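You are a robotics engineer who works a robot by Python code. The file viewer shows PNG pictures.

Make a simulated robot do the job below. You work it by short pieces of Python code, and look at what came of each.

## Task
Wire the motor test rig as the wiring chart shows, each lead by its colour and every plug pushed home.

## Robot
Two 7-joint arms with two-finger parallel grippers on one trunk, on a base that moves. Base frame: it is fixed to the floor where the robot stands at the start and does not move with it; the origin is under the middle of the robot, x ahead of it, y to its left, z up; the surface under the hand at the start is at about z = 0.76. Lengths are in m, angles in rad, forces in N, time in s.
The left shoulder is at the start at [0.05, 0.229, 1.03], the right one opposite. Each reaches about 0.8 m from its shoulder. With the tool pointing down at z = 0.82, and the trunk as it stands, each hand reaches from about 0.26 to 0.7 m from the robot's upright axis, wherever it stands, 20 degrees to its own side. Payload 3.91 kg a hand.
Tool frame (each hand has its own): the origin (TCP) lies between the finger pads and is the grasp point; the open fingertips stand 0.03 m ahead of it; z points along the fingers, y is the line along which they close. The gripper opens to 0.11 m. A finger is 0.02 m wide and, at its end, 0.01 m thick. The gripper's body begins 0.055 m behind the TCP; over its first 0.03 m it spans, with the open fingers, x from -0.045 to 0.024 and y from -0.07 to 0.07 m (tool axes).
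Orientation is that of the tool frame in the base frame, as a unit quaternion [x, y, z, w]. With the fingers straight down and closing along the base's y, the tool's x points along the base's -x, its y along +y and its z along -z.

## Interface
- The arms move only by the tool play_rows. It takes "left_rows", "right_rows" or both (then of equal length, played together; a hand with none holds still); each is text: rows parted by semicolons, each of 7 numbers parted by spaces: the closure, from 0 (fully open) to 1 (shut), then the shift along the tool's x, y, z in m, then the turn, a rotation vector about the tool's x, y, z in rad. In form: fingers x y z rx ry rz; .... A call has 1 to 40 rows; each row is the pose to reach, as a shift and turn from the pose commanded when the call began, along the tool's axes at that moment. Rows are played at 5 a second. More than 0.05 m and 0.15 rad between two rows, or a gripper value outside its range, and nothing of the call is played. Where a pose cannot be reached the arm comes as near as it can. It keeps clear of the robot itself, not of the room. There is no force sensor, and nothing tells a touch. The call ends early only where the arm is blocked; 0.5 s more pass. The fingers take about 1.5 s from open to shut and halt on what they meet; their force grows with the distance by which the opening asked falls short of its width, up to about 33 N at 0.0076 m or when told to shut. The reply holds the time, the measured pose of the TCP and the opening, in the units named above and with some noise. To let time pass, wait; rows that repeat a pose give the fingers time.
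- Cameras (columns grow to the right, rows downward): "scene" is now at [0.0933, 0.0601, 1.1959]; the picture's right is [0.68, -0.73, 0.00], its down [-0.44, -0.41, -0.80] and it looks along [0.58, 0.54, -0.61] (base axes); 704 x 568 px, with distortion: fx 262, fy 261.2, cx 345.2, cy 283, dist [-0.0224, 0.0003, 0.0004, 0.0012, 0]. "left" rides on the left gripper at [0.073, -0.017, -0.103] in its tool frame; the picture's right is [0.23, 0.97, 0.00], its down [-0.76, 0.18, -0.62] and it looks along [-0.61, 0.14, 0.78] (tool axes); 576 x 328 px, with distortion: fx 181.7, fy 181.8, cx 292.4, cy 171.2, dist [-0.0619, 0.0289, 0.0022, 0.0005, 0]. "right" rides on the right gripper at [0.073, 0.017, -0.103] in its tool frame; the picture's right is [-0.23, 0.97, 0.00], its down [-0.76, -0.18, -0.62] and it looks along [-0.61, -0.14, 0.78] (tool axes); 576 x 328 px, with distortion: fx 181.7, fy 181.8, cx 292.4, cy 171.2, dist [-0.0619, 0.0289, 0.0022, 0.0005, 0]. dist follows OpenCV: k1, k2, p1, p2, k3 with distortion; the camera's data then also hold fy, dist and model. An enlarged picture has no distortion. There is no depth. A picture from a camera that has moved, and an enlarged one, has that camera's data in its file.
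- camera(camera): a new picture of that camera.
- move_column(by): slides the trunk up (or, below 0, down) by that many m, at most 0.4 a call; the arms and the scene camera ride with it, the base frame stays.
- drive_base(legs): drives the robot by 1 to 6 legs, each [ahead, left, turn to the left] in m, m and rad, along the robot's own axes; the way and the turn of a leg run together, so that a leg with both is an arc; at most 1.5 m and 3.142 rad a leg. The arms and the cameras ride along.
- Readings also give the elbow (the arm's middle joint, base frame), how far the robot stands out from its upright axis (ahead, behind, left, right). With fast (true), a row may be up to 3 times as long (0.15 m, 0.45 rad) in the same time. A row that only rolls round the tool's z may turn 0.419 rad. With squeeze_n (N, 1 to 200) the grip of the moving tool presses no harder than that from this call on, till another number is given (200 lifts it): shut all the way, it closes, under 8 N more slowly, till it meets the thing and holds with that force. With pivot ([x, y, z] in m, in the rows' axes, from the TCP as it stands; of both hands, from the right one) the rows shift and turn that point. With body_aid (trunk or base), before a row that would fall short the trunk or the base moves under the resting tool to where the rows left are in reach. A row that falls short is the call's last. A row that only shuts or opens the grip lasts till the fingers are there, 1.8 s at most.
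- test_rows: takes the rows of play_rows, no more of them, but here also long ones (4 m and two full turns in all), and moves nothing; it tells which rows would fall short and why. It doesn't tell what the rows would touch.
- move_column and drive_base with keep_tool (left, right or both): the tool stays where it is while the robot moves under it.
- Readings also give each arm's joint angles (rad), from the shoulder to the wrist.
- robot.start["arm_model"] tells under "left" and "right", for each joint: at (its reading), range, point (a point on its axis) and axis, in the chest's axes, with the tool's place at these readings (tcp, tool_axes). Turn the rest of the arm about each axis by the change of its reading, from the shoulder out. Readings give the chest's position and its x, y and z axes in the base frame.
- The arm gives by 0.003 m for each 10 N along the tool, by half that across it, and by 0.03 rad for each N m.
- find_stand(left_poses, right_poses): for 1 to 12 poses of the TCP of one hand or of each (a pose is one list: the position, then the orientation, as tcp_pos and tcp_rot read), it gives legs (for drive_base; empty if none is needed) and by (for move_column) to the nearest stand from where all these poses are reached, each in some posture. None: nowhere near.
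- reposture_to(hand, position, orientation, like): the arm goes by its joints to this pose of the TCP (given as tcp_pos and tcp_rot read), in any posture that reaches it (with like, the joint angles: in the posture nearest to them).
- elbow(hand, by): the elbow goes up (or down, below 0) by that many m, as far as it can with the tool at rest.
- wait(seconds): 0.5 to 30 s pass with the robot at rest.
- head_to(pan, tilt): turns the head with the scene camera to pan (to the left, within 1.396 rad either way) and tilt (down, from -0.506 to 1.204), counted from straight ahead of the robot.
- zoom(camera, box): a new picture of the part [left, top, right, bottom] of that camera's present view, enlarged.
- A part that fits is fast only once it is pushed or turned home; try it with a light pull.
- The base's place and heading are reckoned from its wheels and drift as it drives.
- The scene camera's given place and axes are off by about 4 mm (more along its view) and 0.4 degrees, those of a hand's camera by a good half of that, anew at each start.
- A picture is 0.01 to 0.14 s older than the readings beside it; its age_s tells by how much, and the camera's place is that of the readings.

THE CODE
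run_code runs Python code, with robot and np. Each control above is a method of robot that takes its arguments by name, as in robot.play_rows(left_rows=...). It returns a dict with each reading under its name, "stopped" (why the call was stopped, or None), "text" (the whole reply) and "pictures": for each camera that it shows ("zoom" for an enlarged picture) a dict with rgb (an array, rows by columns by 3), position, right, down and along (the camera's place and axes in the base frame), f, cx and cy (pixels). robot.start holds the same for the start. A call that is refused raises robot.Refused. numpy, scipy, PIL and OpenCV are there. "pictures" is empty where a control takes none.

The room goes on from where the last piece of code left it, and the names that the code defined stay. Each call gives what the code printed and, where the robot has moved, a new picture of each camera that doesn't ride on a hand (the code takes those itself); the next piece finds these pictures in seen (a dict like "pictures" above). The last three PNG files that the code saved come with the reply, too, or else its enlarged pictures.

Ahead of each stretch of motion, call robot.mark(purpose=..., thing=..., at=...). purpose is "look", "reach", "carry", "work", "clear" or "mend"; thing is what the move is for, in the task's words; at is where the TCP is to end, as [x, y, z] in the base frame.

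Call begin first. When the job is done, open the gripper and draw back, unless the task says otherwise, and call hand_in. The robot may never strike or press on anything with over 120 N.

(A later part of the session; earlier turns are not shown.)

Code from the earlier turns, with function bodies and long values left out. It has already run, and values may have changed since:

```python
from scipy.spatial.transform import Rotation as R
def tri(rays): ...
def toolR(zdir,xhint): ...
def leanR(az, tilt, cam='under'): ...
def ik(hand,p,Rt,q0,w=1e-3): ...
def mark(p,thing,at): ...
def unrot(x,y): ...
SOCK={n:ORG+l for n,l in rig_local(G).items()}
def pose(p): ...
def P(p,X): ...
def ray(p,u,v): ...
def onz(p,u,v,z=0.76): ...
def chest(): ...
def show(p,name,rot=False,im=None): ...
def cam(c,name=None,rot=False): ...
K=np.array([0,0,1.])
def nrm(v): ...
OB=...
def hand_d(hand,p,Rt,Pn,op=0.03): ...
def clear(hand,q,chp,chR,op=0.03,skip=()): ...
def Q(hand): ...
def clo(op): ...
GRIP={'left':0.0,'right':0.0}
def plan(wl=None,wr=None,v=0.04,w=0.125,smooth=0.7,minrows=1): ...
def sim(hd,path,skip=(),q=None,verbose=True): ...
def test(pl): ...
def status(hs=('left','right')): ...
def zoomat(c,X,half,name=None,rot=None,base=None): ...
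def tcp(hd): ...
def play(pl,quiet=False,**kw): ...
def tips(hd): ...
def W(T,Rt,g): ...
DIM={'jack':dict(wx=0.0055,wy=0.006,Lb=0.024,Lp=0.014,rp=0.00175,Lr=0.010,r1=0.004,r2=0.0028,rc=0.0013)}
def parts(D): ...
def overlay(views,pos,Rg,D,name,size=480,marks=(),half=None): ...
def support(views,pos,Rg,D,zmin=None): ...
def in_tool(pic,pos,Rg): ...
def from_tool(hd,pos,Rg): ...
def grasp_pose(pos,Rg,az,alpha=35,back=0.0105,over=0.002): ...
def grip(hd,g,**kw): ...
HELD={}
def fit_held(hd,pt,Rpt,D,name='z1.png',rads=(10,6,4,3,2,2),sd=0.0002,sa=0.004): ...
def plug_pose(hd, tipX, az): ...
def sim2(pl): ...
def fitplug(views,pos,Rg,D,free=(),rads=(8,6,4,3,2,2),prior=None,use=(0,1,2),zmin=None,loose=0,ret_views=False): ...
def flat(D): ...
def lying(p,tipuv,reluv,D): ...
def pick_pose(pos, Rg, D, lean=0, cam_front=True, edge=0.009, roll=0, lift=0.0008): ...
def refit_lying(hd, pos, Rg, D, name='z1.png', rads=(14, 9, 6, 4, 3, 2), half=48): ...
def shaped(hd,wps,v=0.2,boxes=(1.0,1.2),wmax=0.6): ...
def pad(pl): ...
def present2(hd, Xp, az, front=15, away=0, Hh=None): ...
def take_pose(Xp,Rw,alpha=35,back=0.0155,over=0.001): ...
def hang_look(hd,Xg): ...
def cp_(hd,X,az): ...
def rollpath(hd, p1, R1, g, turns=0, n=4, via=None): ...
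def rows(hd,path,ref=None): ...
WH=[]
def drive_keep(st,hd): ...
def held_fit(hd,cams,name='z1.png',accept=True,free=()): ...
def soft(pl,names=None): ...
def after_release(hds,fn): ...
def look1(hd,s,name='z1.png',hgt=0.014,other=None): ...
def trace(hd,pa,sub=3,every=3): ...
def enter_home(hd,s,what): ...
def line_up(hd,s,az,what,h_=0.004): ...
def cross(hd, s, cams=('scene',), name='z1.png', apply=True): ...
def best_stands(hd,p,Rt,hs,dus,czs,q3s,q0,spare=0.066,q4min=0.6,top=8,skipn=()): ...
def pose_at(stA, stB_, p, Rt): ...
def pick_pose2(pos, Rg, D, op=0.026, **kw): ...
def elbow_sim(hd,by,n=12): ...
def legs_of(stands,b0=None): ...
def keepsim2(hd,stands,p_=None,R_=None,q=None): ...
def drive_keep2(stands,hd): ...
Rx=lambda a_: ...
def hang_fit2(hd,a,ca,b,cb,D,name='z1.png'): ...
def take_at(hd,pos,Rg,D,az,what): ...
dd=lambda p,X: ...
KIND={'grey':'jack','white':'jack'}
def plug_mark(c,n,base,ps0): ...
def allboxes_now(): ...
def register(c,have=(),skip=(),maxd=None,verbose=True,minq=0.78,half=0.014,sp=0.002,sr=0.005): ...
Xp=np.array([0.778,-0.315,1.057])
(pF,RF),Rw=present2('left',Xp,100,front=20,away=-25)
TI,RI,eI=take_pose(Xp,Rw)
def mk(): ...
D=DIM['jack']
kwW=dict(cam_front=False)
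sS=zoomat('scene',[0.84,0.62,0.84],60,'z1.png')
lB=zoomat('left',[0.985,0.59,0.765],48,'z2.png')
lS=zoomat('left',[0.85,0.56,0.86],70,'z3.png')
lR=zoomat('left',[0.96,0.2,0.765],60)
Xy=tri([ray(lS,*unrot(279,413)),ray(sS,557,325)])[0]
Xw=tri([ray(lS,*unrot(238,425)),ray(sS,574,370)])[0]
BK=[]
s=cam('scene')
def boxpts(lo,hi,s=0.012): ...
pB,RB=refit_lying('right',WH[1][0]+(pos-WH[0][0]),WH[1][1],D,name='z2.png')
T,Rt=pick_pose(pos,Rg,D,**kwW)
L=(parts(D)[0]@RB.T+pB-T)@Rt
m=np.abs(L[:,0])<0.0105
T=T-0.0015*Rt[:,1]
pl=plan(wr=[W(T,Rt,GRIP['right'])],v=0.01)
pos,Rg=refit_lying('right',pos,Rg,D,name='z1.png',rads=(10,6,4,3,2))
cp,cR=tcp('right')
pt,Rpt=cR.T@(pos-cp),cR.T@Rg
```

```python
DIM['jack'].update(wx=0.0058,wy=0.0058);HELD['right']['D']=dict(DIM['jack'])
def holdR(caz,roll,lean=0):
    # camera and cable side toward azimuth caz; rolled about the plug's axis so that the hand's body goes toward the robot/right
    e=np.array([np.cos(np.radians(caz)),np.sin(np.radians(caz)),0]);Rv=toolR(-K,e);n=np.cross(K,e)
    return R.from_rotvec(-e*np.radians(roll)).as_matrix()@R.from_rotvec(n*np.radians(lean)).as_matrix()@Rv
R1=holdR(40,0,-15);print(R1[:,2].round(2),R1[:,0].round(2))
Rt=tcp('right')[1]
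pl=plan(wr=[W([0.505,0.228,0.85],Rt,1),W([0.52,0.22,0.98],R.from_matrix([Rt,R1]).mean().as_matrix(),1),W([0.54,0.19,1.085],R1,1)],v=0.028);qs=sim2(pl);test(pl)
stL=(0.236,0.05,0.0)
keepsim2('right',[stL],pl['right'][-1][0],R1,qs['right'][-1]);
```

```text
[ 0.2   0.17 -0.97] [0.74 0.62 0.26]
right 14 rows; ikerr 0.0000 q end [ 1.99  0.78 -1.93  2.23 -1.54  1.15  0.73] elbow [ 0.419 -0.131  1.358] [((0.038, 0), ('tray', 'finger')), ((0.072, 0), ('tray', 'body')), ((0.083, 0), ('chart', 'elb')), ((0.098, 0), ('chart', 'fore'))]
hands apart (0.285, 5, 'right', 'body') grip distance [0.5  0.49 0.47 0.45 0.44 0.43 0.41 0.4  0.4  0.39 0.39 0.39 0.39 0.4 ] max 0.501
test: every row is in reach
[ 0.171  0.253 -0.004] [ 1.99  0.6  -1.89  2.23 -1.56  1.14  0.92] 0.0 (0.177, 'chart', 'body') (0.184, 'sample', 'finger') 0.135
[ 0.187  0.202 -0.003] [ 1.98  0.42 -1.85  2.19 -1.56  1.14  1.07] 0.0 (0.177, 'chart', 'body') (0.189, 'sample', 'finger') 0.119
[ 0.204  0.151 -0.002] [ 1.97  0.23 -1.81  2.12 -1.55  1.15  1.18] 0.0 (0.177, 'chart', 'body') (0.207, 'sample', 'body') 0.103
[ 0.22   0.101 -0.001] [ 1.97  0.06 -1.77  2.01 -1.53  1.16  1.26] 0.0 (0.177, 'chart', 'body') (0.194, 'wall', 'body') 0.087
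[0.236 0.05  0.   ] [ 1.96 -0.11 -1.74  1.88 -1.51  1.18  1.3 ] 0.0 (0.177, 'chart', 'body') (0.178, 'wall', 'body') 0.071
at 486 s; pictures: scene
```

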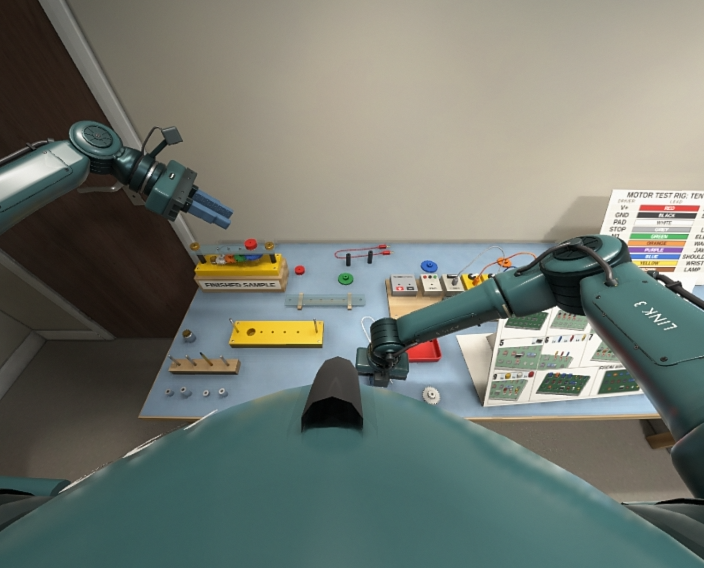

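```python
R1=holdR(35,0,0)
pl=plan(wr=[W([0.505,0.228,0.85],Rt,1),W([0.52,0.22,0.98],R.from_matrix([Rt,R1]).mean().as_matrix(),1),W([0.535,0.195,1.085],R1,1)],v=0.028);qs=sim2(pl);test(pl)
mark('carry','white lead',pl['right'][-1][0]);play(pl)
c=zoomat('scene',[0.58,0.23,0.86],90,'z1.png');l=zoomat('left',[0.58,0.23,0.86],110,'z2.png');keepsim2('right',[stL]);
```

```text
right 14 rows; ikerr 0.0000 q end [ 1.93  0.62 -1.85  2.04 -1.34  1.38  0.74] elbow [ 0.452 -0.089  1.356] [((0.038, 0), ('tray', 'finger')), ((0.072, 0), ('tray', 'body')), ((0.083, 0), ('chart', 'elb')), ((0.098, 0), ('chart', 'fore'))]
hands apart (0.275, 7, 'right', 'body') grip distance [0.5  0.49 0.47 0.45 0.44 0.43 0.41 0.4  0.39 0.39 0.39 0.39 0.39 0.39] max 0.501
test: every row is in reach
right end err mm [ 1.2 -3.1 -0.1] cam [-1.  -0.5  0.2] deg [ 0.1   0.12 -0.08]
[ 0.171  0.253 -0.004] [ 1.93  0.46 -1.83  2.03 -1.32  1.35  0.88] 0.0 (0.196, 'chart', 'finger') (0.183, 'sample', 'finger') 0.135
[ 0.187  0.202 -0.003] [ 1.92  0.29 -1.8   1.97 -1.3   1.33  0.99] 0.0 (0.196, 'chart', 'finger') (0.187, 'sample', 'finger') 0.119
[ 0.204  0.151 -0.002] [ 1.92  0.13 -1.77  1.88 -1.28  1.33  1.07] 0.0 (0.196, 'chart', 'finger') (0.205, 'sample', 'body') 0.103
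[ 0.22   0.101 -0.001] [ 1.92 -0.04 -1.75  1.77 -1.26  1.33  1.13] 0.0 (0.196, 'chart', 'finger') (0.194, 'wall', 'body') 0.087
[0.236 0.05  0.   ] [ 1.91 -0.2  -1.72  1.62 -1.24  1.34  1.15] 0.0 (0.196, 'chart', 'finger') (0.178, 'wall', 'body') 0.071
at 490 s; pictures: scene, z1.png, z2.png
```

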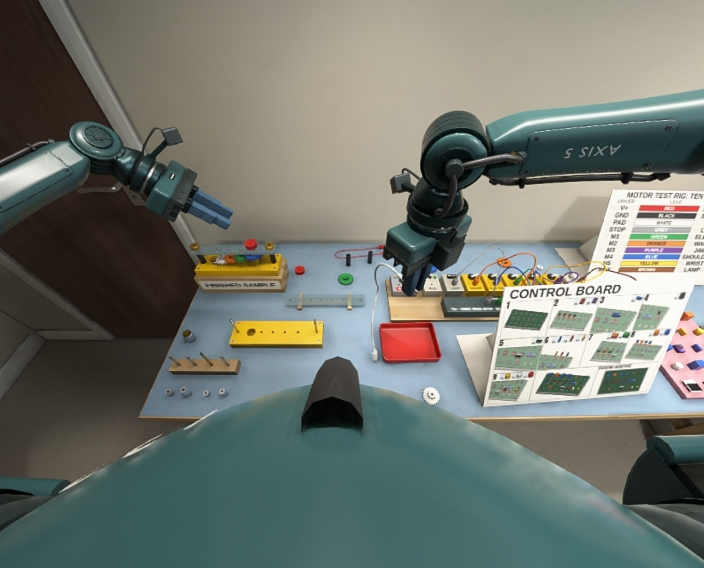

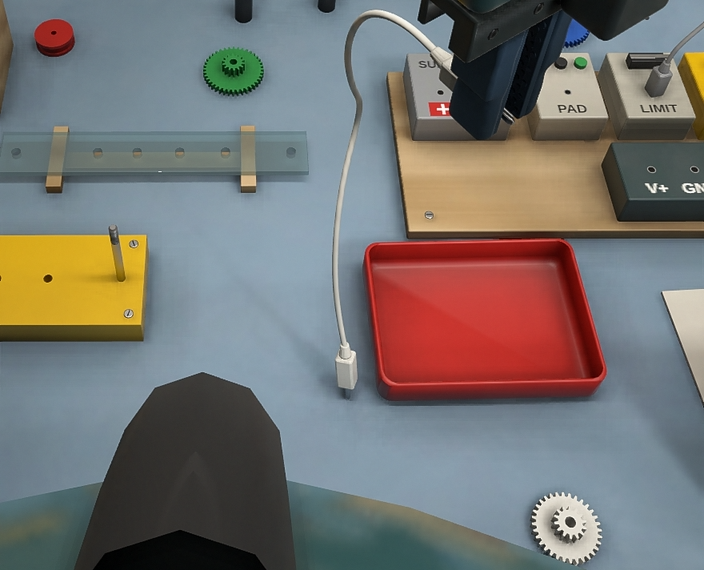

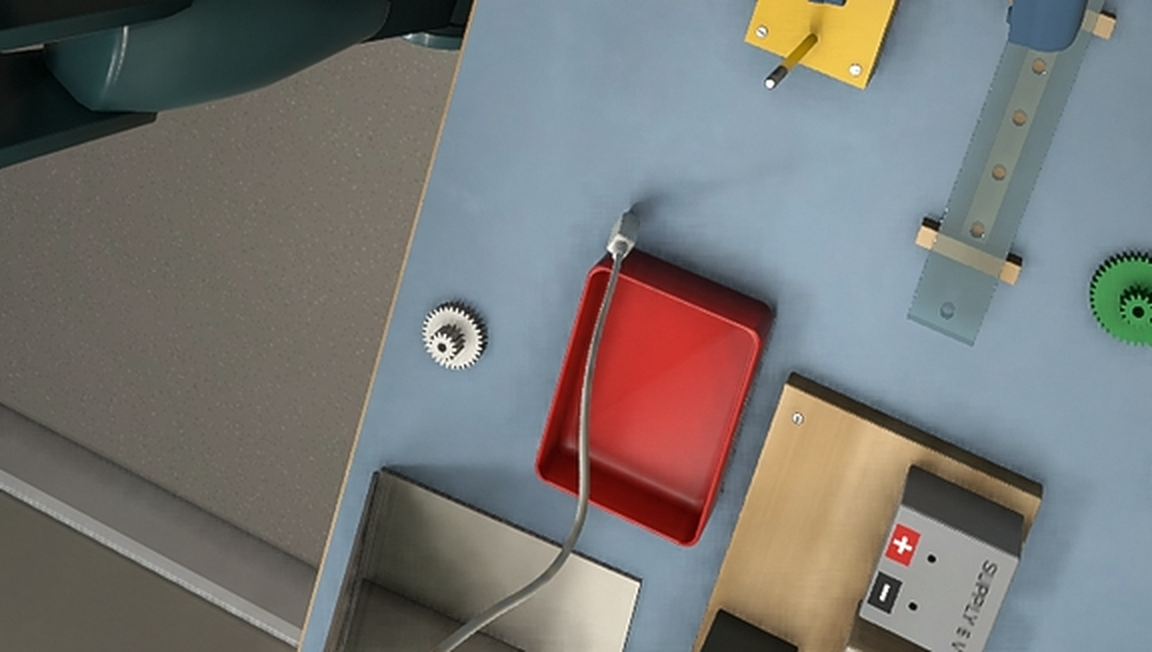

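```python
mark('carry','white lead to the rig',tcp('right')[0]);drive_keep(stL,'right');status()
T0=tips('right');Rt=tcp('right')[1]
print(holdR(80,25)[:,2].round(2))
def holdR(caz,roll,lean=0):
    # camera and cable side toward azimuth caz; roll>0 takes the hand's body toward the robot (for caz near 90), lean>0 over the cable side
    e=np.array([np.cos(np.radians(caz)),np.sin(np.radians(caz)),0]);Rv=toolR(-K,e);n=np.cross(K,e)
    return R.from_rotvec(-e*np.radians(roll)).as_matrix()@R.from_rotvec(n*np.radians(lean)).as_matrix()@Rv
pa=shaped('right',[W(T0+[0.025,-0.01,0.1],holdR(45,8,-4),1),W([0.63,0.11,1.28],holdR(65,22,-8),1),W([0.70,0.0,1.335],holdR(80,32,-10),1)],v=0.2)
RL=leanR(100,35);wl=rollpath('left',W([0.72,0.20,1.05],RL,0)[0],RL,clo(0.034),turns=0)
pL=plan(wl=wl,v=0.03,w=0.148)['left'];print(len(pa),len(pL))
pl=pad({'right':pa,'left':pL});qs=sim2(pl);test(pl);trace('right',pa,every=6);trace('left',pL,every=6)
```

```text
reframe [-1.2  1.1] mm 0.03 deg from ['V+', 'S+', 'S-', 'PAD', 'S+', 'S-', 'PAD'] worst 0.4 mm base [0.2328 0.0514 0.002 ]
stopped None
left tips [0.7859 0.287  1.0997] open 0.0257 q [ 1.41  0.98 -1.36  1.35  2.16 -1.25  2.  ] elbow [0.47  0.525 1.238] [(0.182, 'wall', 'body'), (0.2, 'wall', 'cam')]
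right tips [0.5354 0.1929 1.0842] open 0.0111 q [ 1.91 -0.19 -1.72  1.62 -1.24  1.35  1.14] elbow [ 0.569 -0.1    1.363] [(0.196, 'chart', 'body'), (0.202, 'chart', 'finger')]
t 496.2 chest [0.2354 0.0496 1.2693]
[ 0.42 -0.07 -0.91]
roll -180
21 24
left 24 rows; ikerr 0.2263 q end [ 0.95 -0.37  0.73  1.33  2.83  1.98  1.38] elbow [0.533 0.179 1.111] [((0.138, 18), ('post1', 'body')), ((0.139, 19), ('post1', 'cam')), ((0.152, 23), ('wall', 'body')), ((0.157, 21), ('chart', 'elb'))]
right 24 rows; ikerr 0.0000 q end [ 2.21  0.47 -1.5   1.76 -1.47  1.58 -0.12] elbow [ 0.513 -0.301  1.442] [((0.195, 0), ('chart', 'body')), ((0.202, 0), ('chart', 'finger')), ((0.253, 0), ('chart', 'wrist')), ((0.266, 0), ('chart', 'elb'))]
hands apart (0.099, 2, 'right', 'cam') grip distance [0.27 0.25 0.24 0.25 0.3  0.34 0.36 0.35] max 0.356
test: left hand would fall short: row 11, 12, 13, 14, 15, 16, 17, 18, 19, 20, 21, 22, 23, 24 (row 11: joint 3, 5, 7 at its end (1 is at the shoulder); short by 0.004 m and 0.105 rad; another posture of the arm reaches the last pose; with body_aid the robot looks for a place from which the rows are in reach)
    [ 1.91 -0.19 -1.72  1.62 -1.24  1.34  1.14] 0.0
    [ 2.03 -0.15 -1.64  1.61 -1.22  1.48  0.97] 0.0
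    [ 2.21  0.22 -1.53  1.72 -1.38  1.63  0.27] 0.0
    [ 2.21  0.46 -1.5   1.76 -1.47  1.58 -0.11] 0.0
    [ 2.21  0.47 -1.5   1.76 -1.47  1.58 -0.12] 0.0
  max joint step 0.13
    [ 1.41  0.99 -1.37  1.36  2.16 -1.24  2.05] 0.0
    [ 1.48  1.01 -1.5   1.49  2.15 -1.14  2.94] 0.0
    [ 1.99  0.94 -2.41  1.58  2.83 -0.77  2.97] 0.0784
    [ 0.61  1.23 -1.18  2.08  2.83  0.11  2.97] 0.2084
    [ 0.95 -0.37  0.73  1.33  2.83  1.98  1.38] 0.1116
  max joint step 1.76
at 496 s; pictures: scene, 2591_zoom.png, 2594_zoom.png, 2595_zoom.png
```

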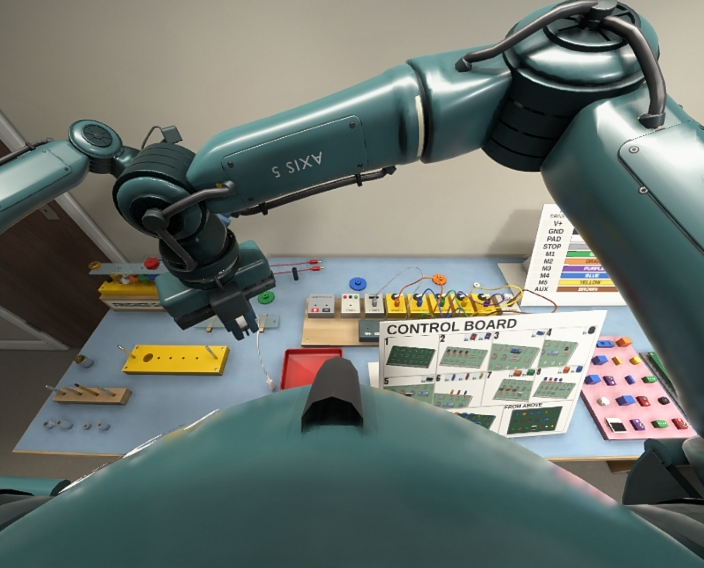

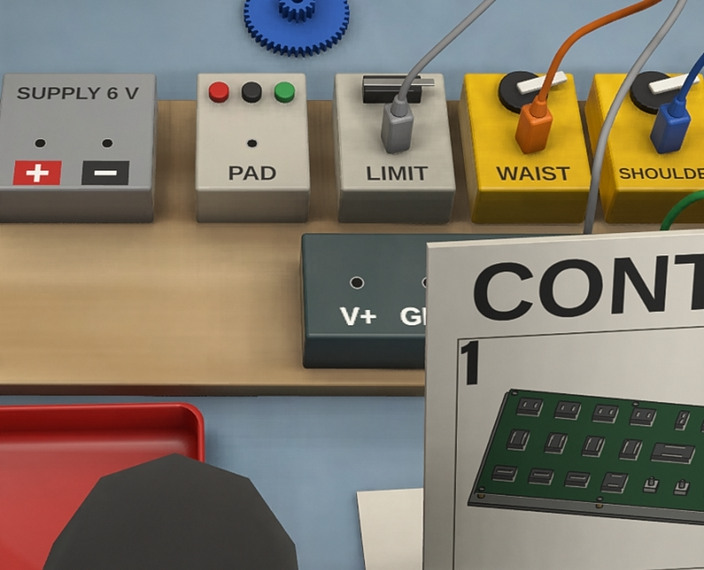

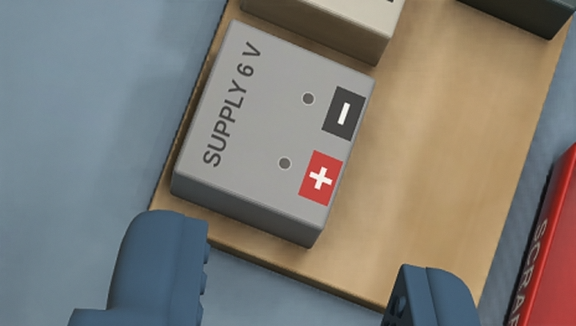

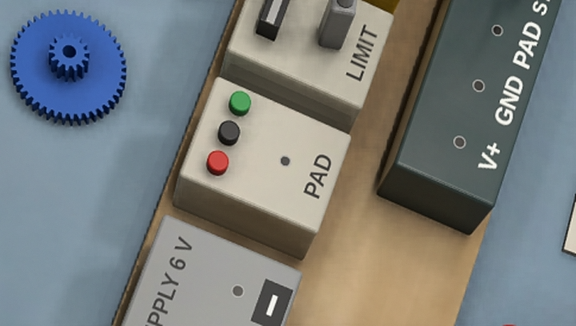

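```python
wl=rollpath('left',W([0.72,0.20,1.05],RL,0)[0],RL,clo(0.034),turns=1)
pL=plan(wl=wl,v=0.03,w=0.148)['left']
pl=pad({'right':pa,'left':pL});qs=sim2(pl);r=robot.test_rows(**{hd+'_rows':rows(hd,p_) for hd,p_ in pl.items()});print(r['text'][:200]);trace('left',pL,every=6)
dm=[]
for (p_,R_,g_),(pl_,Rl_,gl_) in zip(pl['right'],pl['left']):
    e_=nrm(R_[:,0]*[1,1,0]);seg=p_+0.03*R_[:,2]+0.08*e_-np.linspace(0,0.36,19)[:,None]*K;dm.append(min(hand_d('left',pl_,Rl_,seg,0.034).values()))
print(np.round(dm,2))
if 'every row' in r['text'] and min(dm)>0.05:
    mark('carry','white lead',pa[-1][0]);play(pl)
    a,b=hang_look('left',np.array([0.715,0.08,1.0]))
```

```text
roll 180
left 24 rows; ikerr 0.0000 q end [ 1.21  0.95 -1.22  1.77  1.75 -1.17 -0.68] elbow [0.471 0.52  1.207] [((0.184, 0), ('wall', 'body')), ((0.205, 0), ('wall', 'cam')), ((0.213, 0), ('wall', 'wrist')), ((0.215, 0), ('wall', 'finger'))]
right 24 rows; ikerr 0.0000 q end [ 2.21  0.47 -1.5   1.76 -1.47  1.58 -0.12] elbow [ 0.513 -0.301  1.442] [((0.195, 0), ('chart', 'body')), ((0.202, 0), ('chart', 'finger')), ((0.253, 0), ('chart', 'wrist')), ((0.266, 0), ('chart', 'elb'))]
hands apart (0.076, 5, 'right', 'cam') grip distance [0.27 0.25 0.24 0.25 0.3  0.34 0.36 0.35] max 0.356
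every row is in reach
    [ 1.4   0.98 -1.36  1.36  2.16 -1.24  1.96] 0.0
    [ 1.34  0.99 -1.3   1.49  2.05 -1.21  1.27] 0.0
    [ 1.28  0.99 -1.25  1.61  1.94 -1.19  0.54] 0.0
    [ 1.23  0.97 -1.23  1.71  1.82 -1.18 -0.2 ] 0.0
    [ 1.21  0.95 -1.22  1.77  1.75 -1.17 -0.68] 0.0
  max joint step 0.12
[0.16 0.15 0.14 0.14 0.13 0.12 0.12 0.09 0.07 0.07 0.09 0.1  0.1  0.1  0.11 0.11 0.12 0.12 0.11 0.11 0.11 0.11 0.11 0.11]
right end err mm [ 0.1 -0.5  1.3] cam [-1.5 -0.5  0.6] deg [ 0.02  0.15 -0.01]
left end err mm [-0.2  1.4 -0.4] cam [-1.9 -1.   0.3] deg [-0.13 -0.05  0.12]
moves px 0
at 503 s; pictures: scene, z1.png
```

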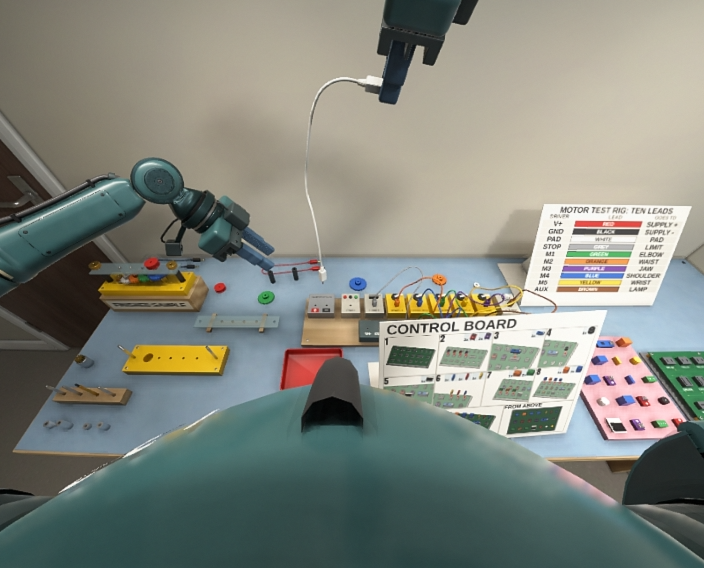

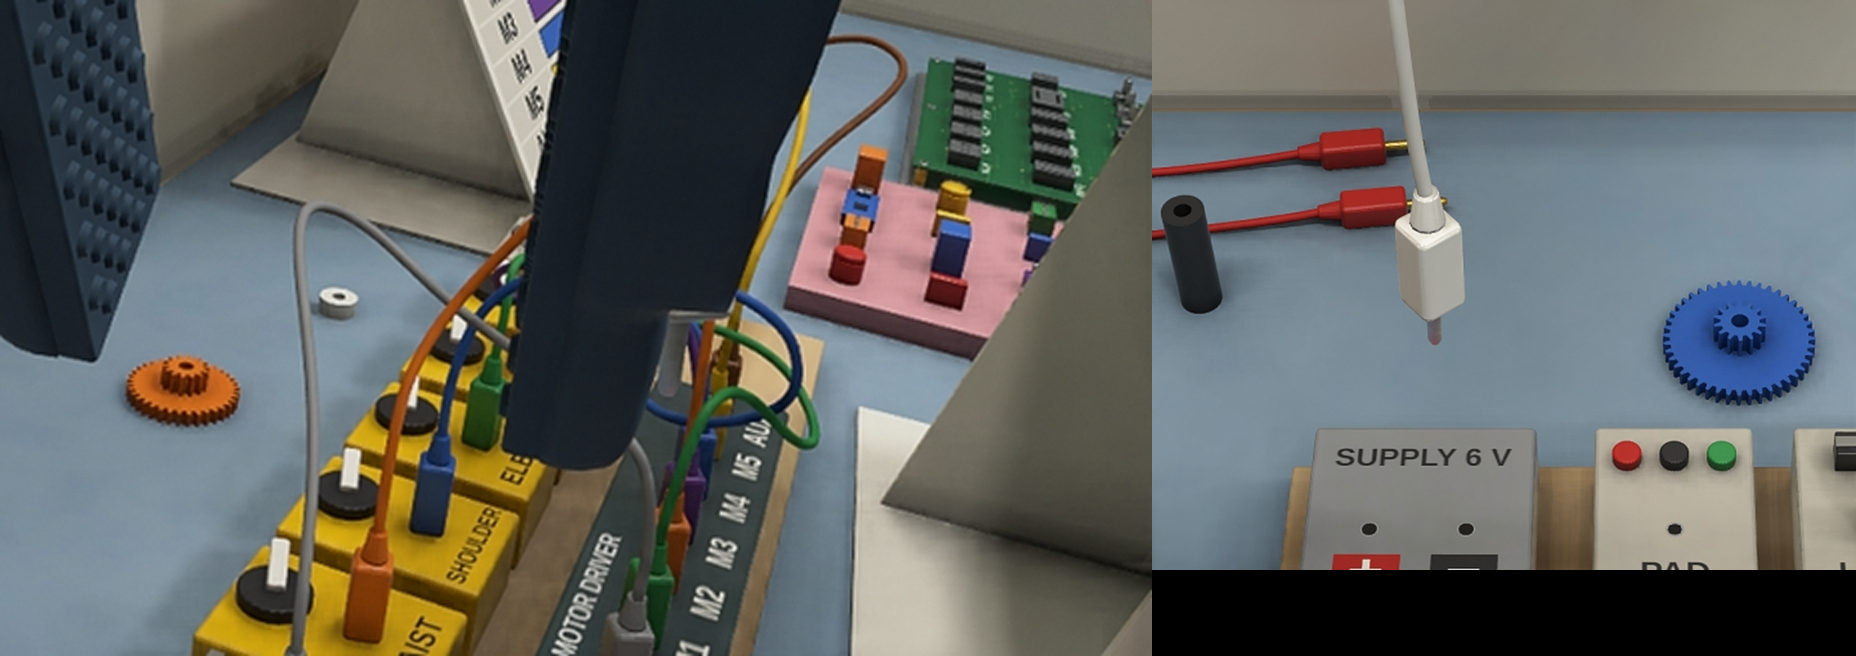

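```python
D=DIM['jack']
tip,e=tri([ray(a,*unrot(668,398)),ray(b,1435-1152,346)]);print(tip,e)
rel=onz(b,1426-1152,192,z=tip[2]+0.048);print(rel)
pos,Rg,fa=hang_fit2('left',a,[unrot(668,398),tuple(P(a,rel))],b,[(1435-1152,346),(1426-1152,192)],D)
chp,chR=chest()
for az in(70,80,90,110,120,130):
    T,Rt=grasp_pose(pos,Rg,az,35,0.0115,0.002);q,e=ik('left',chR.T@(T-0.03*Rt[:,2]-chp),chR.T@Rt,Q('left'));print(az,q.round(2),round(e,4),clear('left',q,chp,chR)[0])
```

```text
[0.6955 0.0962 1.0004] [0.00024569463247685867, 0.00024569463247702347]
[0.7002 0.0952 1.0484]
hanging [0.7012 0.0967 1.0098] axis [-0.071  0.021 -0.997] faces at 43 support 0.79 ray gap mm 0.5
70 [ 1.22  0.54 -1.26  1.45  1.83 -1.42 -1.07] 0.0 (0.14, 'chart', 'finger')
80 [ 1.21  0.6  -1.27  1.56  1.77 -1.31 -0.87] 0.0 (0.137, 'chart', 'finger')
90 [ 1.21  0.65 -1.28  1.66  1.69 -1.22 -0.65] 0.0 (0.134, 'chart', 'finger')
110 [ 1.18  0.7  -1.28  1.84  1.43 -1.13 -0.15] 0.0 (0.132, 'chart', 'finger')
120 [ 1.14  0.7  -1.25  1.92  1.26 -1.15  0.11] 0.0 (0.132, 'chart', 'finger')
130 [ 1.09  0.68 -1.21  1.98  1.1  -1.23  0.36] 0.0 (0.126, 'chart', 'body')
at 503 s; pictures: z1.png
```

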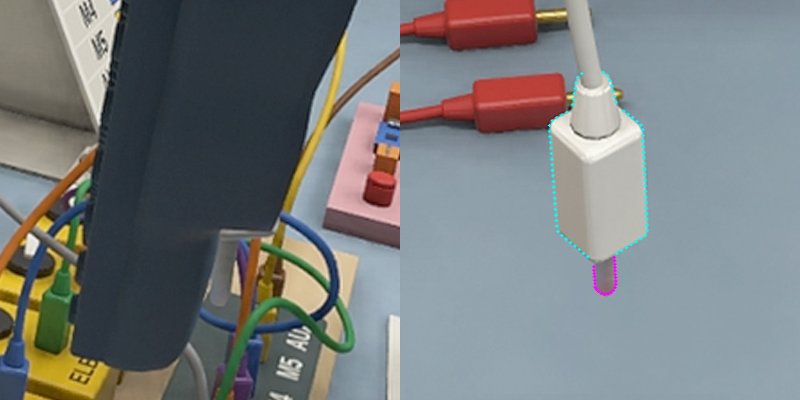

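```python
p_true=tip-Rg[:,2]*D['Lp'];pos,Rg=from_tool('left',*in_tool(a,p_true,Rg))
print(take_at('left',pos,Rg,D,118,'white lead'));status()
```

```text
left 7 rows; ikerr 0.0000 q end [ 1.2   0.71 -1.31  1.93  1.31 -1.13  0.09] elbow [0.517 0.467 1.184] [((0.126, 6), ('chart', 'finger')), ((0.137, 6), ('chart', 'body')), ((0.189, 6), ('chart', 'wrist')), ((0.214, 6), ('chart', 'cam'))]
hands apart (0.166, 6, 'left', 'wrist') grip distance [0.35 0.34 0.33 0.32 0.32 0.32 0.33] max 0.349
test: every row is in reach
left end err mm [0.1 0.5 0.9] cam [ 0.3 -0.8  0.1] deg [ 0.11  0.24 -0.12]
expected [ 8.2  0.  38.3] seen [ 7.2  0.  39.3] alpha 35.4 support 0.78
left held: front [ 7.72  0.52 38.86] alpha 35.1 side 0.5 support 0.75 open 0.0108
True
left tips [0.7    0.095  1.0242] open 0.0108 q [ 1.23  0.72 -1.34  1.92  1.34 -1.11  0.09] elbow [0.517 0.466 1.187] [(0.136, 'chart', 'body'), (0.137, 'chart', 'finger')]
right tips [ 0.7   -0.     1.335] open 0.0111 q [ 2.2   0.46 -1.48  1.75 -1.48  1.6  -0.12] elbow [ 0.515 -0.298  1.438] [(0.315, 'chart', 'finger'), (0.322, 'chart', 'upper')]
t 505.3 chest [0.2335 0.0495 1.2657]
at 506 s; pictures: scene, z2.png, z3.png
```

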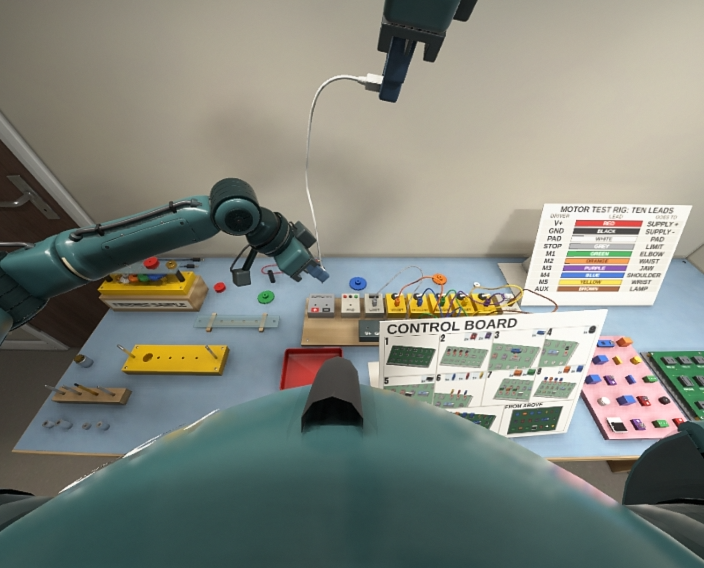

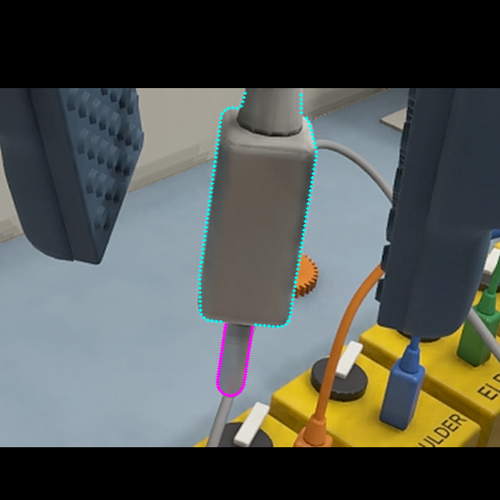

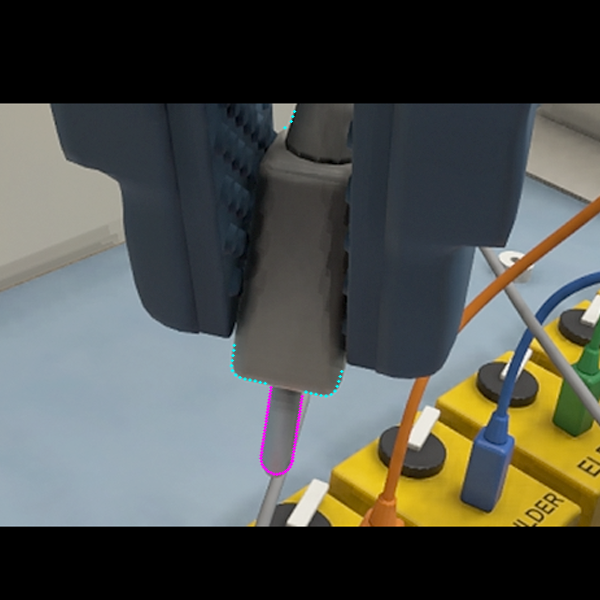

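```python
S=SOCK['dPAD'];azL=100
pL,RLp=plug_pose('left',S+[0.008,0.06,0.085],azL)
RH=leanR(-100,52,'top');pH=W([0.77,-0.115,1.11],RH,1)[0]
wr=rollpath('right',pH,RH,1,turns=0,via=[np.array([0.705,-0.04,1.31]),np.array([0.725,-0.085,1.25]),np.array([0.745,-0.12,1.19])])
R0=tcp('left')[1];Rm=R.from_matrix([R0,RLp]).mean().as_matrix()
wl=[W([0.705,0.085,1.025],Rm,1),W([0.715,0.06,1.01],Rm,1),W([0.72,0.02,0.97],RLp,1),(pL,RLp,1)]
pl=plan(wl=wl,wr=wr,v=0.035,w=0.13);qs=sim2(pl);test(pl);soft(pl);trace('right',pl['right'],every=4)
```

```text
roll 18
left 11 rows; ikerr 0.0000 q end [ 1.08  0.35 -1.43  1.46  1.34 -0.9  -0.39] elbow [0.547 0.366 1.127] [((0.058, 10), ('chart', 'body')), ((0.094, 10), ('chart', 'wrist')), ((0.105, 10), ('driver', 'finger')), ((0.108, 9), ('chart', 'finger'))]
right 11 rows; ikerr 0.0000 q end [ 1.38  0.97 -1.36  1.52 -0.93  1.06 -1.04] elbow [ 0.473 -0.424  1.233] [((0.133, 10), ('chart', 'body')), ((0.156, 10), ('chart', 'elb')), ((0.168, 10), ('chart', 'fore')), ((0.17, 10), ('chart', 'finger'))]
hands apart (0.148, 10, 'left', 'wrist') grip distance [0.32 0.31 0.29 0.28 0.26 0.25 0.25 0.24 0.24 0.23 0.23] max 0.320
test: every row is in reach
left arch (0.104, 10, 'finger') end (0.104, 10, 'finger')
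left grey (0.085, 10, 'finger') end (0.085, 10, 'finger')
right arch (0.119, 10, 'finger') end (0.119, 10, 'finger')
right grey (0.2, 10, 'finger') end (0.2, 10, 'finger')
    [ 2.18  0.49 -1.47  1.77 -1.48  1.57 -0.13] 0.0
    [ 1.87  0.86 -1.44  1.88 -1.42  1.23 -0.34] 0.0
    [ 1.49  1.   -1.39  1.65 -1.06  1.04 -0.88] 0.0
    [ 1.38  0.97 -1.36  1.52 -0.93  1.06 -1.04] 0.0
  max joint step 0.15
at 506 s; pictures: scene
```

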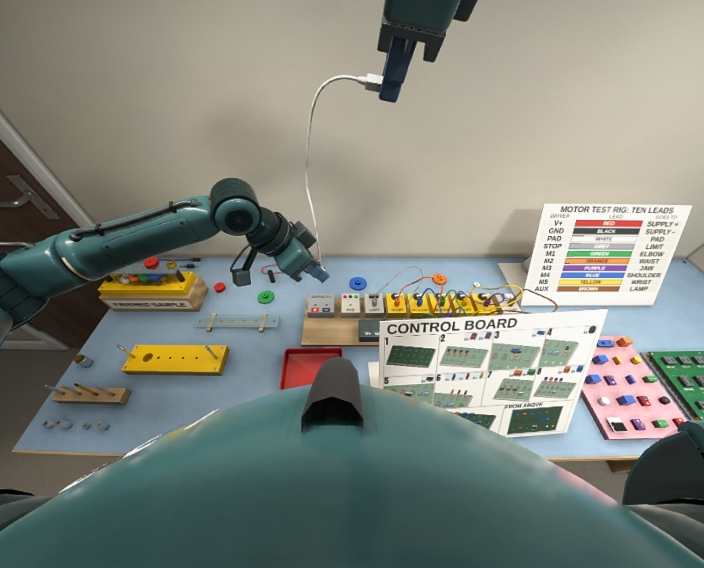

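```python
mark('carry','white lead to the driver PAD socket',pL);play(pl);status()
oL=held_fit('left',['scene','right'],accept=False)
l=cam('left','z2.png',True);c=zoomat('scene',[0.75,-0.06,0.98],80,'z3.png')
```

```text
left end err mm [-0.5  0.5 -1.1] cam [-0.3 -0.5  0.9] deg [-0.18 -0.12  0.15]
right end err mm [1.1 0.8 0.6] cam [-0.8  1.3  0.7] deg [-0.26 -0.11  0.15]
left tips [ 0.7188 -0.0153  0.9107] open 0.0107 q [ 1.07  0.35 -1.44  1.46  1.34 -0.89 -0.39] elbow [0.548 0.369 1.127] [(0.058, 'chart', 'body'), (0.094, 'chart', 'wrist')]
right tips [ 0.77  -0.115  1.11 ] open 0.0111 q [ 1.4   0.96 -1.38  1.52 -0.93  1.06 -1.05] elbow [ 0.474 -0.422  1.238] [(0.135, 'chart', 'body'), (0.158, 'chart', 'elb')]
t 508.2 chest [0.2352 0.0498 1.2673]
left reg shift mm [-0.3 -0.2 -2.2] deg [-0.09  0.07  0.01] V+(0.94,0.0px) GND(0.95,0.1px) dPAD(0.94,0.1px) PAD(0.97,0.0px)
scene reg shift mm [ 0.3  0.1 -0.3] deg [ 0.01 -0.01 -0.04] V+(0.92,0.0px) S+(0.93,0.1px) S-(0.94,0.1px)
right reg shift mm [ 1.  -1.4 -0.3] deg [-0.18 -0.17  0.01] dPAD(0.94,0.0px) S+(0.94,0.1px) S-(0.95,0.1px)
left in tool [ 8.64  0.26 37.09] was [ 7.72  0.52 38.86] alpha 35.6 axis [ 0.004  0.003 -1.   ] support [0.76, 0.84, 0.51]
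at 508 s; pictures: scene, z1.png, z2.png, z3.png
```

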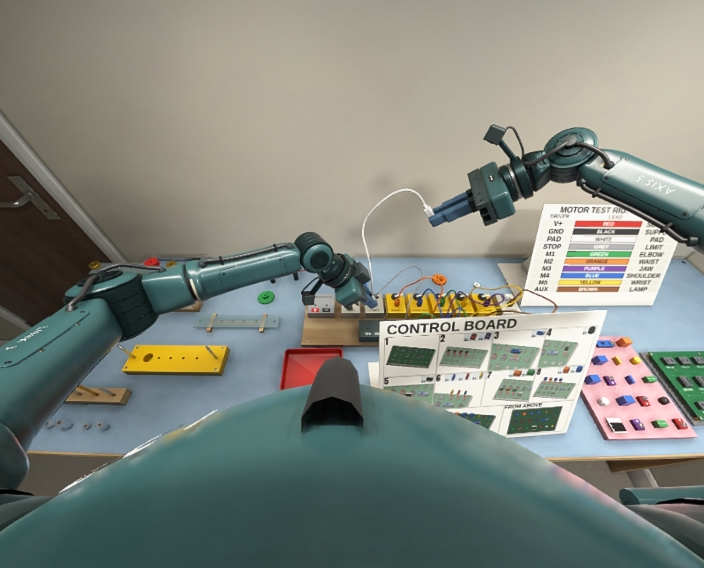

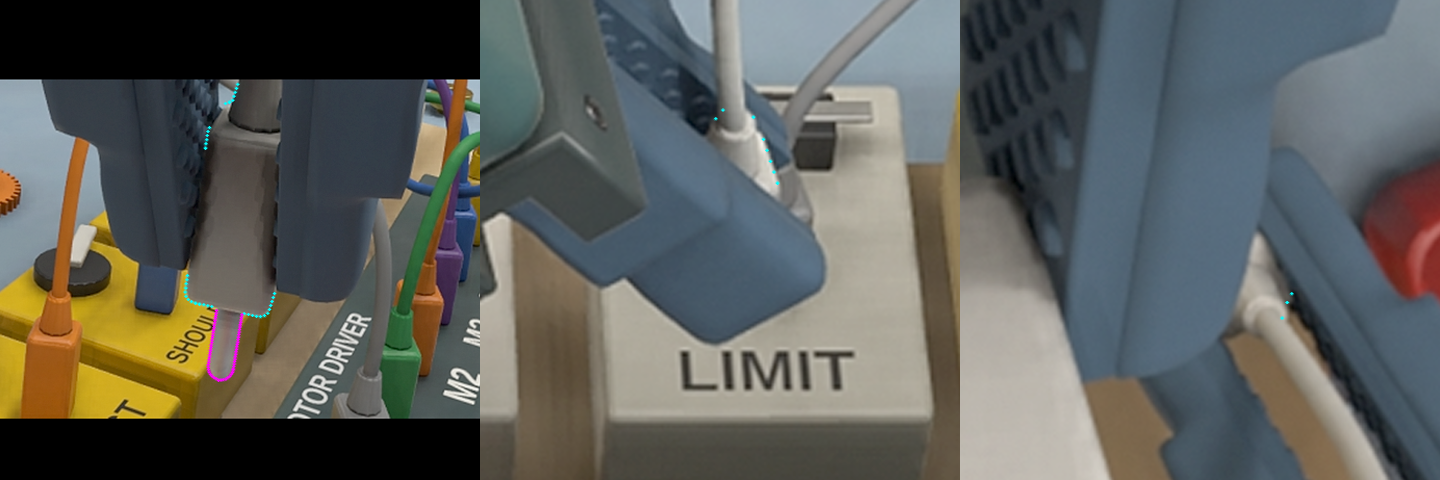

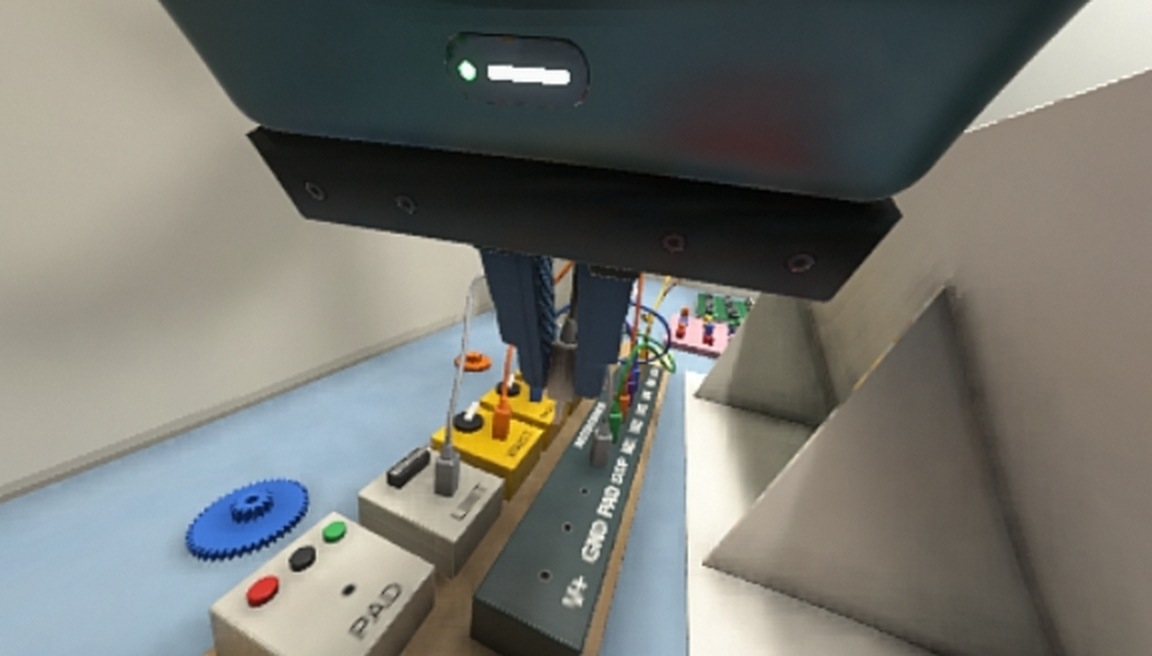

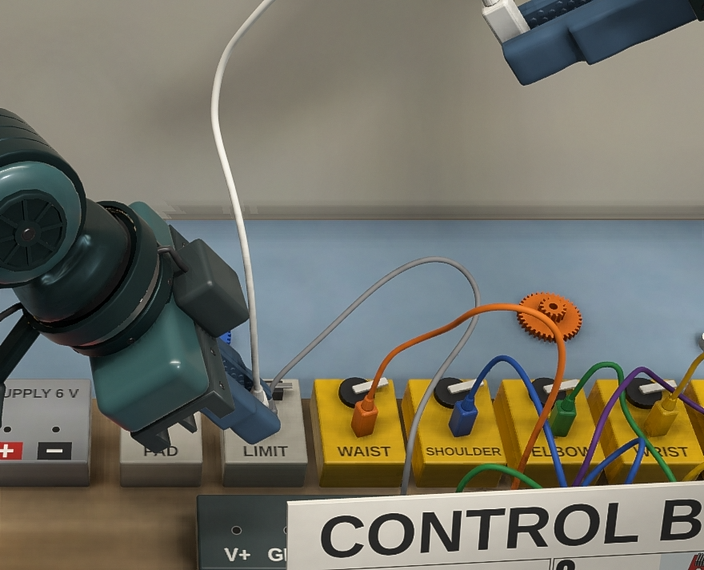

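```python
HELD['left'].update(pos=(oL[1]+HELD['left']['pos'])/2,R=oL[2]);OTHER='right'
wl=[cp_('left',S+[0.003,0.02,0.035],azL),cp_('left',S+[0,0,0.009],azL)]
wr=[W([0.77,-0.122,1.09],RH,1),W([0.765,-0.13,1.08],RH,1)]
pl=plan(wl=wl,wr=wr,v=0.02,smooth=0.4);sim2(pl);sim('left',pl['left']+[cp_('left',S-K*0.014,azL)]);soft(pl);test(pl)
mark('carry','white lead to the driver PAD socket',wl[-1][0]);play(pl)
e=look1('left','dPAD',hgt=0.02);register('left');d_=cross('left','dPAD',cams=('right',),name='z2.png',apply=False)
```

```text
left 7 rows; ikerr 0.0000 q end [ 0.97  0.13 -1.49  1.17  1.29 -0.78 -0.46] elbow [0.541 0.299 1.093] [((0.029, 6), ('driver', 'finger')), ((0.045, 6), ('devices', 'finger')), ((0.054, 3), ('chart', 'body')), ((0.068, 6), ('chart', 'wrist'))]
right 7 rows; ikerr 0.0000 q end [ 1.33  1.   -1.39  1.53 -0.91  1.03 -1.13] elbow [ 0.464 -0.43   1.227] [((0.107, 6), ('chart', 'body')), ((0.144, 5), ('chart', 'elb')), ((0.149, 6), ('chart', 'fore')), ((0.15, 6), ('chart', 'finger'))]
hands apart (0.135, 4, 'left', 'wrist') grip distance [0.23 0.24 0.24 0.25 0.25 0.26 0.26] max 0.258
left 8 rows; ikerr 0.0000 q end [ 0.93  0.1  -1.5   1.09  1.31 -0.74 -0.53] elbow [0.535 0.29  1.084] [((0.006, 7), ('driver', 'finger')), ((0.035, 7), ('devices', 'finger')), ((0.054, 3), ('chart', 'body')), ((0.061, 7), ('knobs', 'body'))]
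left arch (0.066, 6, 'body') end (0.066, 6, 'body')
left grey (0.023, 6, 'finger') end (0.023, 6, 'finger')
right arch (0.087, 6, 'finger') end (0.087, 6, 'finger')
right grey (0.174, 6, 'finger') end (0.174, 6, 'finger')
test: every row is in reach
left end err mm [-0.3 -0.1  0.3] cam [-0.1  0.2 -0. ] deg [-0.08 -0.17  0.07]
right end err mm [ 1.5 -0.7  1.4] cam [-0.9  0.9  0.9] deg [-0.15 -0.11  0.26]
left dPAD tip-socket mm [-0.14  1.01  9.26] axis [ 0.001  0.004 -1.   ] by ['V+', 'GND', 'PAD']
left reg shift mm [-0.6 -0.6 -0.8] deg [-0.12 -0.12  0.04] V+(0.83,0.1px) GND(0.86,0.0px) dPAD(0.83,0.1px) PAD(0.97,0.0px)
right reg shift mm [ 0.6 -1.9 -0.3] deg [-0.22 -0.08 -0.16] S+(0.94,0.1px) S-(0.94,0.1px) PAD(0.98,0.1px)
Traceback (most recent call last):
  File "code291", line 6, in <module>
    e=look1('left','dPAD',hgt=0.02);register('left');d_=cross('left','dPAD',cams=('right',),name='z2.png',apply=False)
                                                        ~~~~~^^^^^^^^^^^^^^^^^^^^^^^^^^^^^^^^^^^^^^^^^^^^^^^^^^^^^^^^^
  File "code212", line 9, in cross
    d_=o[0]-pos;print('shift mm',(d_*1000).round(2),'support',[round(support([v],*o[:3]),2) for v in vw]);overlay(vw,*o[:3],name,size=500)
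                                                                     ~~~~~~~^^^^^^^^^^^^
  File "code45", line 8, in support
    return float(np.concatenate(s).mean())
                 ~~~~~~~~~~~~~~^^^
ValueError: need at least one array to concatenate
at 510 s; pictures: scene, z1.png
```

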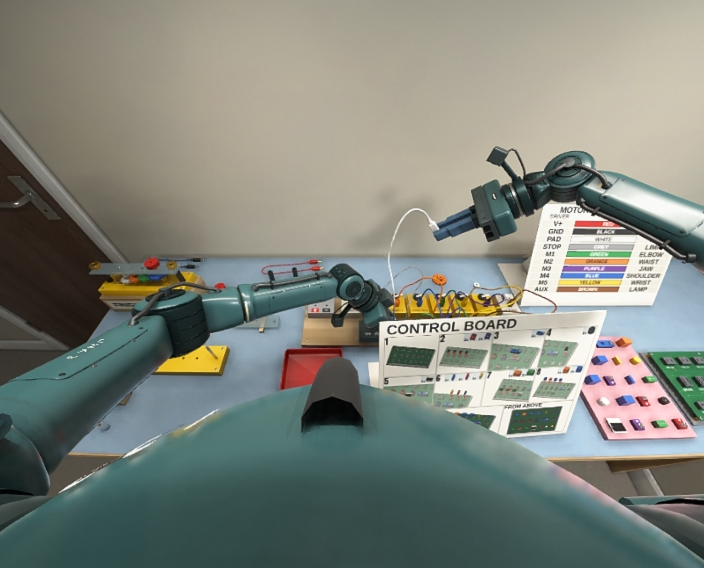

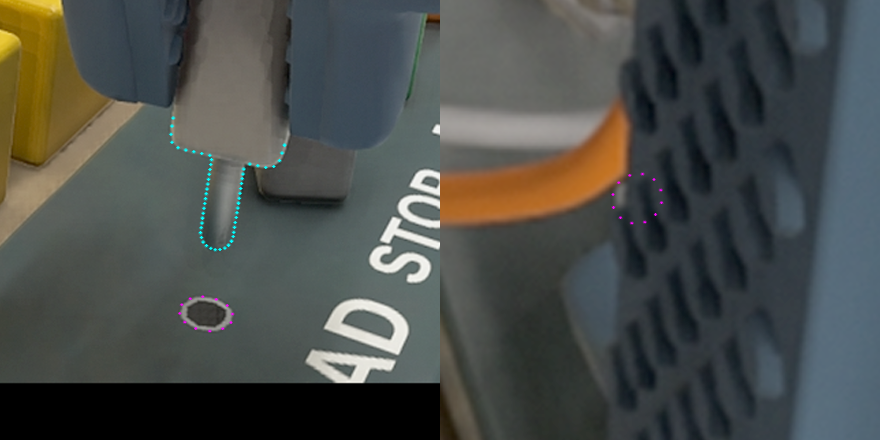

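```python
OTHER=None
e=line_up('left','dPAD',azL,'white lead')
if np.linalg.norm(e[:2])<0.0016 and 0.002<e[2]<0.006: print(enter_home('left','dPAD','white lead'))
status(['left'])
```

```text
left dPAD tip-socket mm [-0.06 -0.45  4.17] axis [-0.002  0.005 -1.   ] by ['V+', 'GND', 'PAD']
with the socket itself [-0.05 -0.45  4.19]
left end err mm [0.4 1.5 3.1] cam [-0.7 -1.2  2.1] deg [-0.02  0.05  0.1 ]
left dPAD tip-socket mm [ 0.08 -0.06 -4.68] axis [-0.008  0.001 -1.   ] by ['V+', 'GND', 'PAD']
left give mm [0.2 0.2 6.6]
left dPAD tip-socket mm [ -0.09  -0.08 -13.9 ] axis [-0.008 -0.006 -1.   ] by ['V+', 'GND', 'PAD']
left give mm [ 0.2 -0.2 -1.9]
left dPAD tip-socket mm [ -0.1   -0.04 -13.89] axis [-0.009  0.002 -1.   ] by ['V+', 'GND', 'PAD']
pressed depth 13.90, after the pull 13.89, pin 13.7
0.00019013603210587052
left tips [ 0.7115 -0.075   0.8134] open 0.0107 q [ 0.93  0.09 -1.49  1.08  1.32 -0.74 -0.54] elbow [0.533 0.285 1.09 ] [(0.009, 'driver', 'finger'), (0.035, 'devices', 'finger')]
t 514.7 chest [0.2346 0.0494 1.2692]
at 515 s; pictures: scene, z1.png, z2.png, z3.png
```

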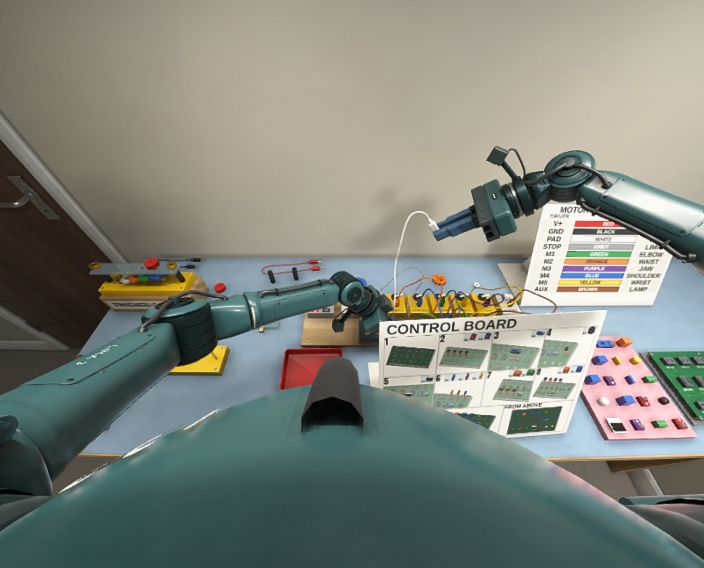

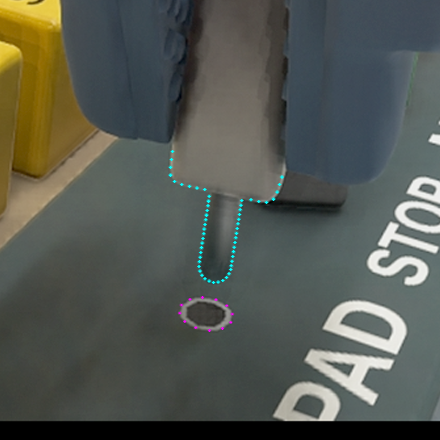

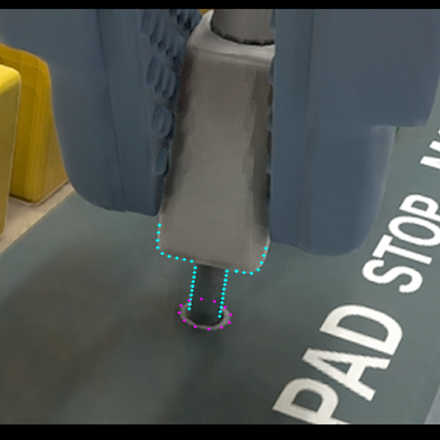

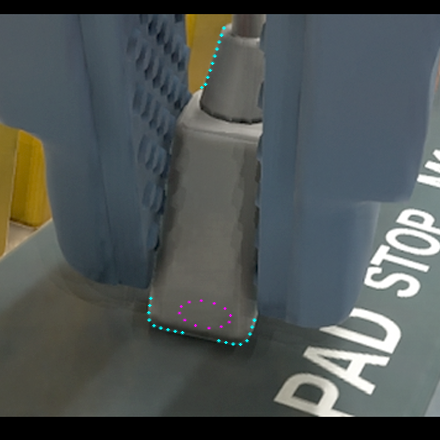

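```python
def handover_plan(s,du=0.022,away=-20,z=1.055,v0=0.778,azH=-100):
    global Xp,Rw,TI,RI,eI
    u0=SOCK[s][1];Xp=np.array([v0,u0+du,z])
    (pF,RF),Rw=present2('right',Xp,azH,front=20,away=away);TI,RI,eI=take_pose(Xp,Rw)
    (pM,RM),_=present2('right',np.array([v0,u0-0.025,z+0.008]),azH,front=18,away=(away-40)/2)
    def mk():
        p0,R0=tcp('left');pr0,Rr0=tcp('right')
        return plan(wr=[(pr0+[0.0,0.002,0.0],Rr0,1),((pr0+pM)/2,R.from_matrix([Rr0,RM]).mean().as_matrix(),1),(pM,RM,1),(pF,RF,1)],
            wl=[(p0-0.025*R0[:,2]+K*0.015,R0,clo(0.02)),W([0.725,u0+0.085,0.925],leanR(95,35),clo(0.024)),W([0.76,u0+0.12,1.02],leanR(88,44),clo(0.026)),W(TI+0.085*eI+K*0.015,RI,clo(0.026))],v=0.033,w=0.1)
    pl=after_release(['left'],mk);sim2(pl);test(pl);soft(pl,['arch']);return pl
pl=handover_plan('dPAD')
```

```text
left 14 rows; ikerr 0.0000 q end [ 1.11  0.44 -1.07  1.29  1.84 -1.04 -1.38] elbow [0.546 0.394 1.149] [((0.015, 0), ('driver', 'finger')), ((0.035, 0), ('devices', 'finger')), ((0.055, 2), ('chart', 'body')), ((0.069, 0), ('knobs', 'body'))]
right 14 rows; ikerr 0.0000 q end [ 0.97  0.87 -1.18  1.54 -0.75  0.69 -1.7 ] elbow [ 0.465 -0.405  1.154] [((0.061, 13), ('chart', 'fore')), ((0.066, 13), ('chart', 'elb')), ((0.088, 10), ('chart', 'body')), ((0.098, 13), ('chart', 'wrist'))]
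hands apart (0.07, 13, 'right', 'finger') grip distance [0.27 0.25 0.24 0.22 0.21 0.19 0.18 0.16 0.15 0.14 0.13 0.11 0.1  0.1 ] max 0.272
test: every row is in reach
left arch (0.066, 0, 'finger') end (0.179, 13, 'finger')
right arch (0.034, 13, 'body') end (0.034, 13, 'body')
at 515 s; pictures: scene
```

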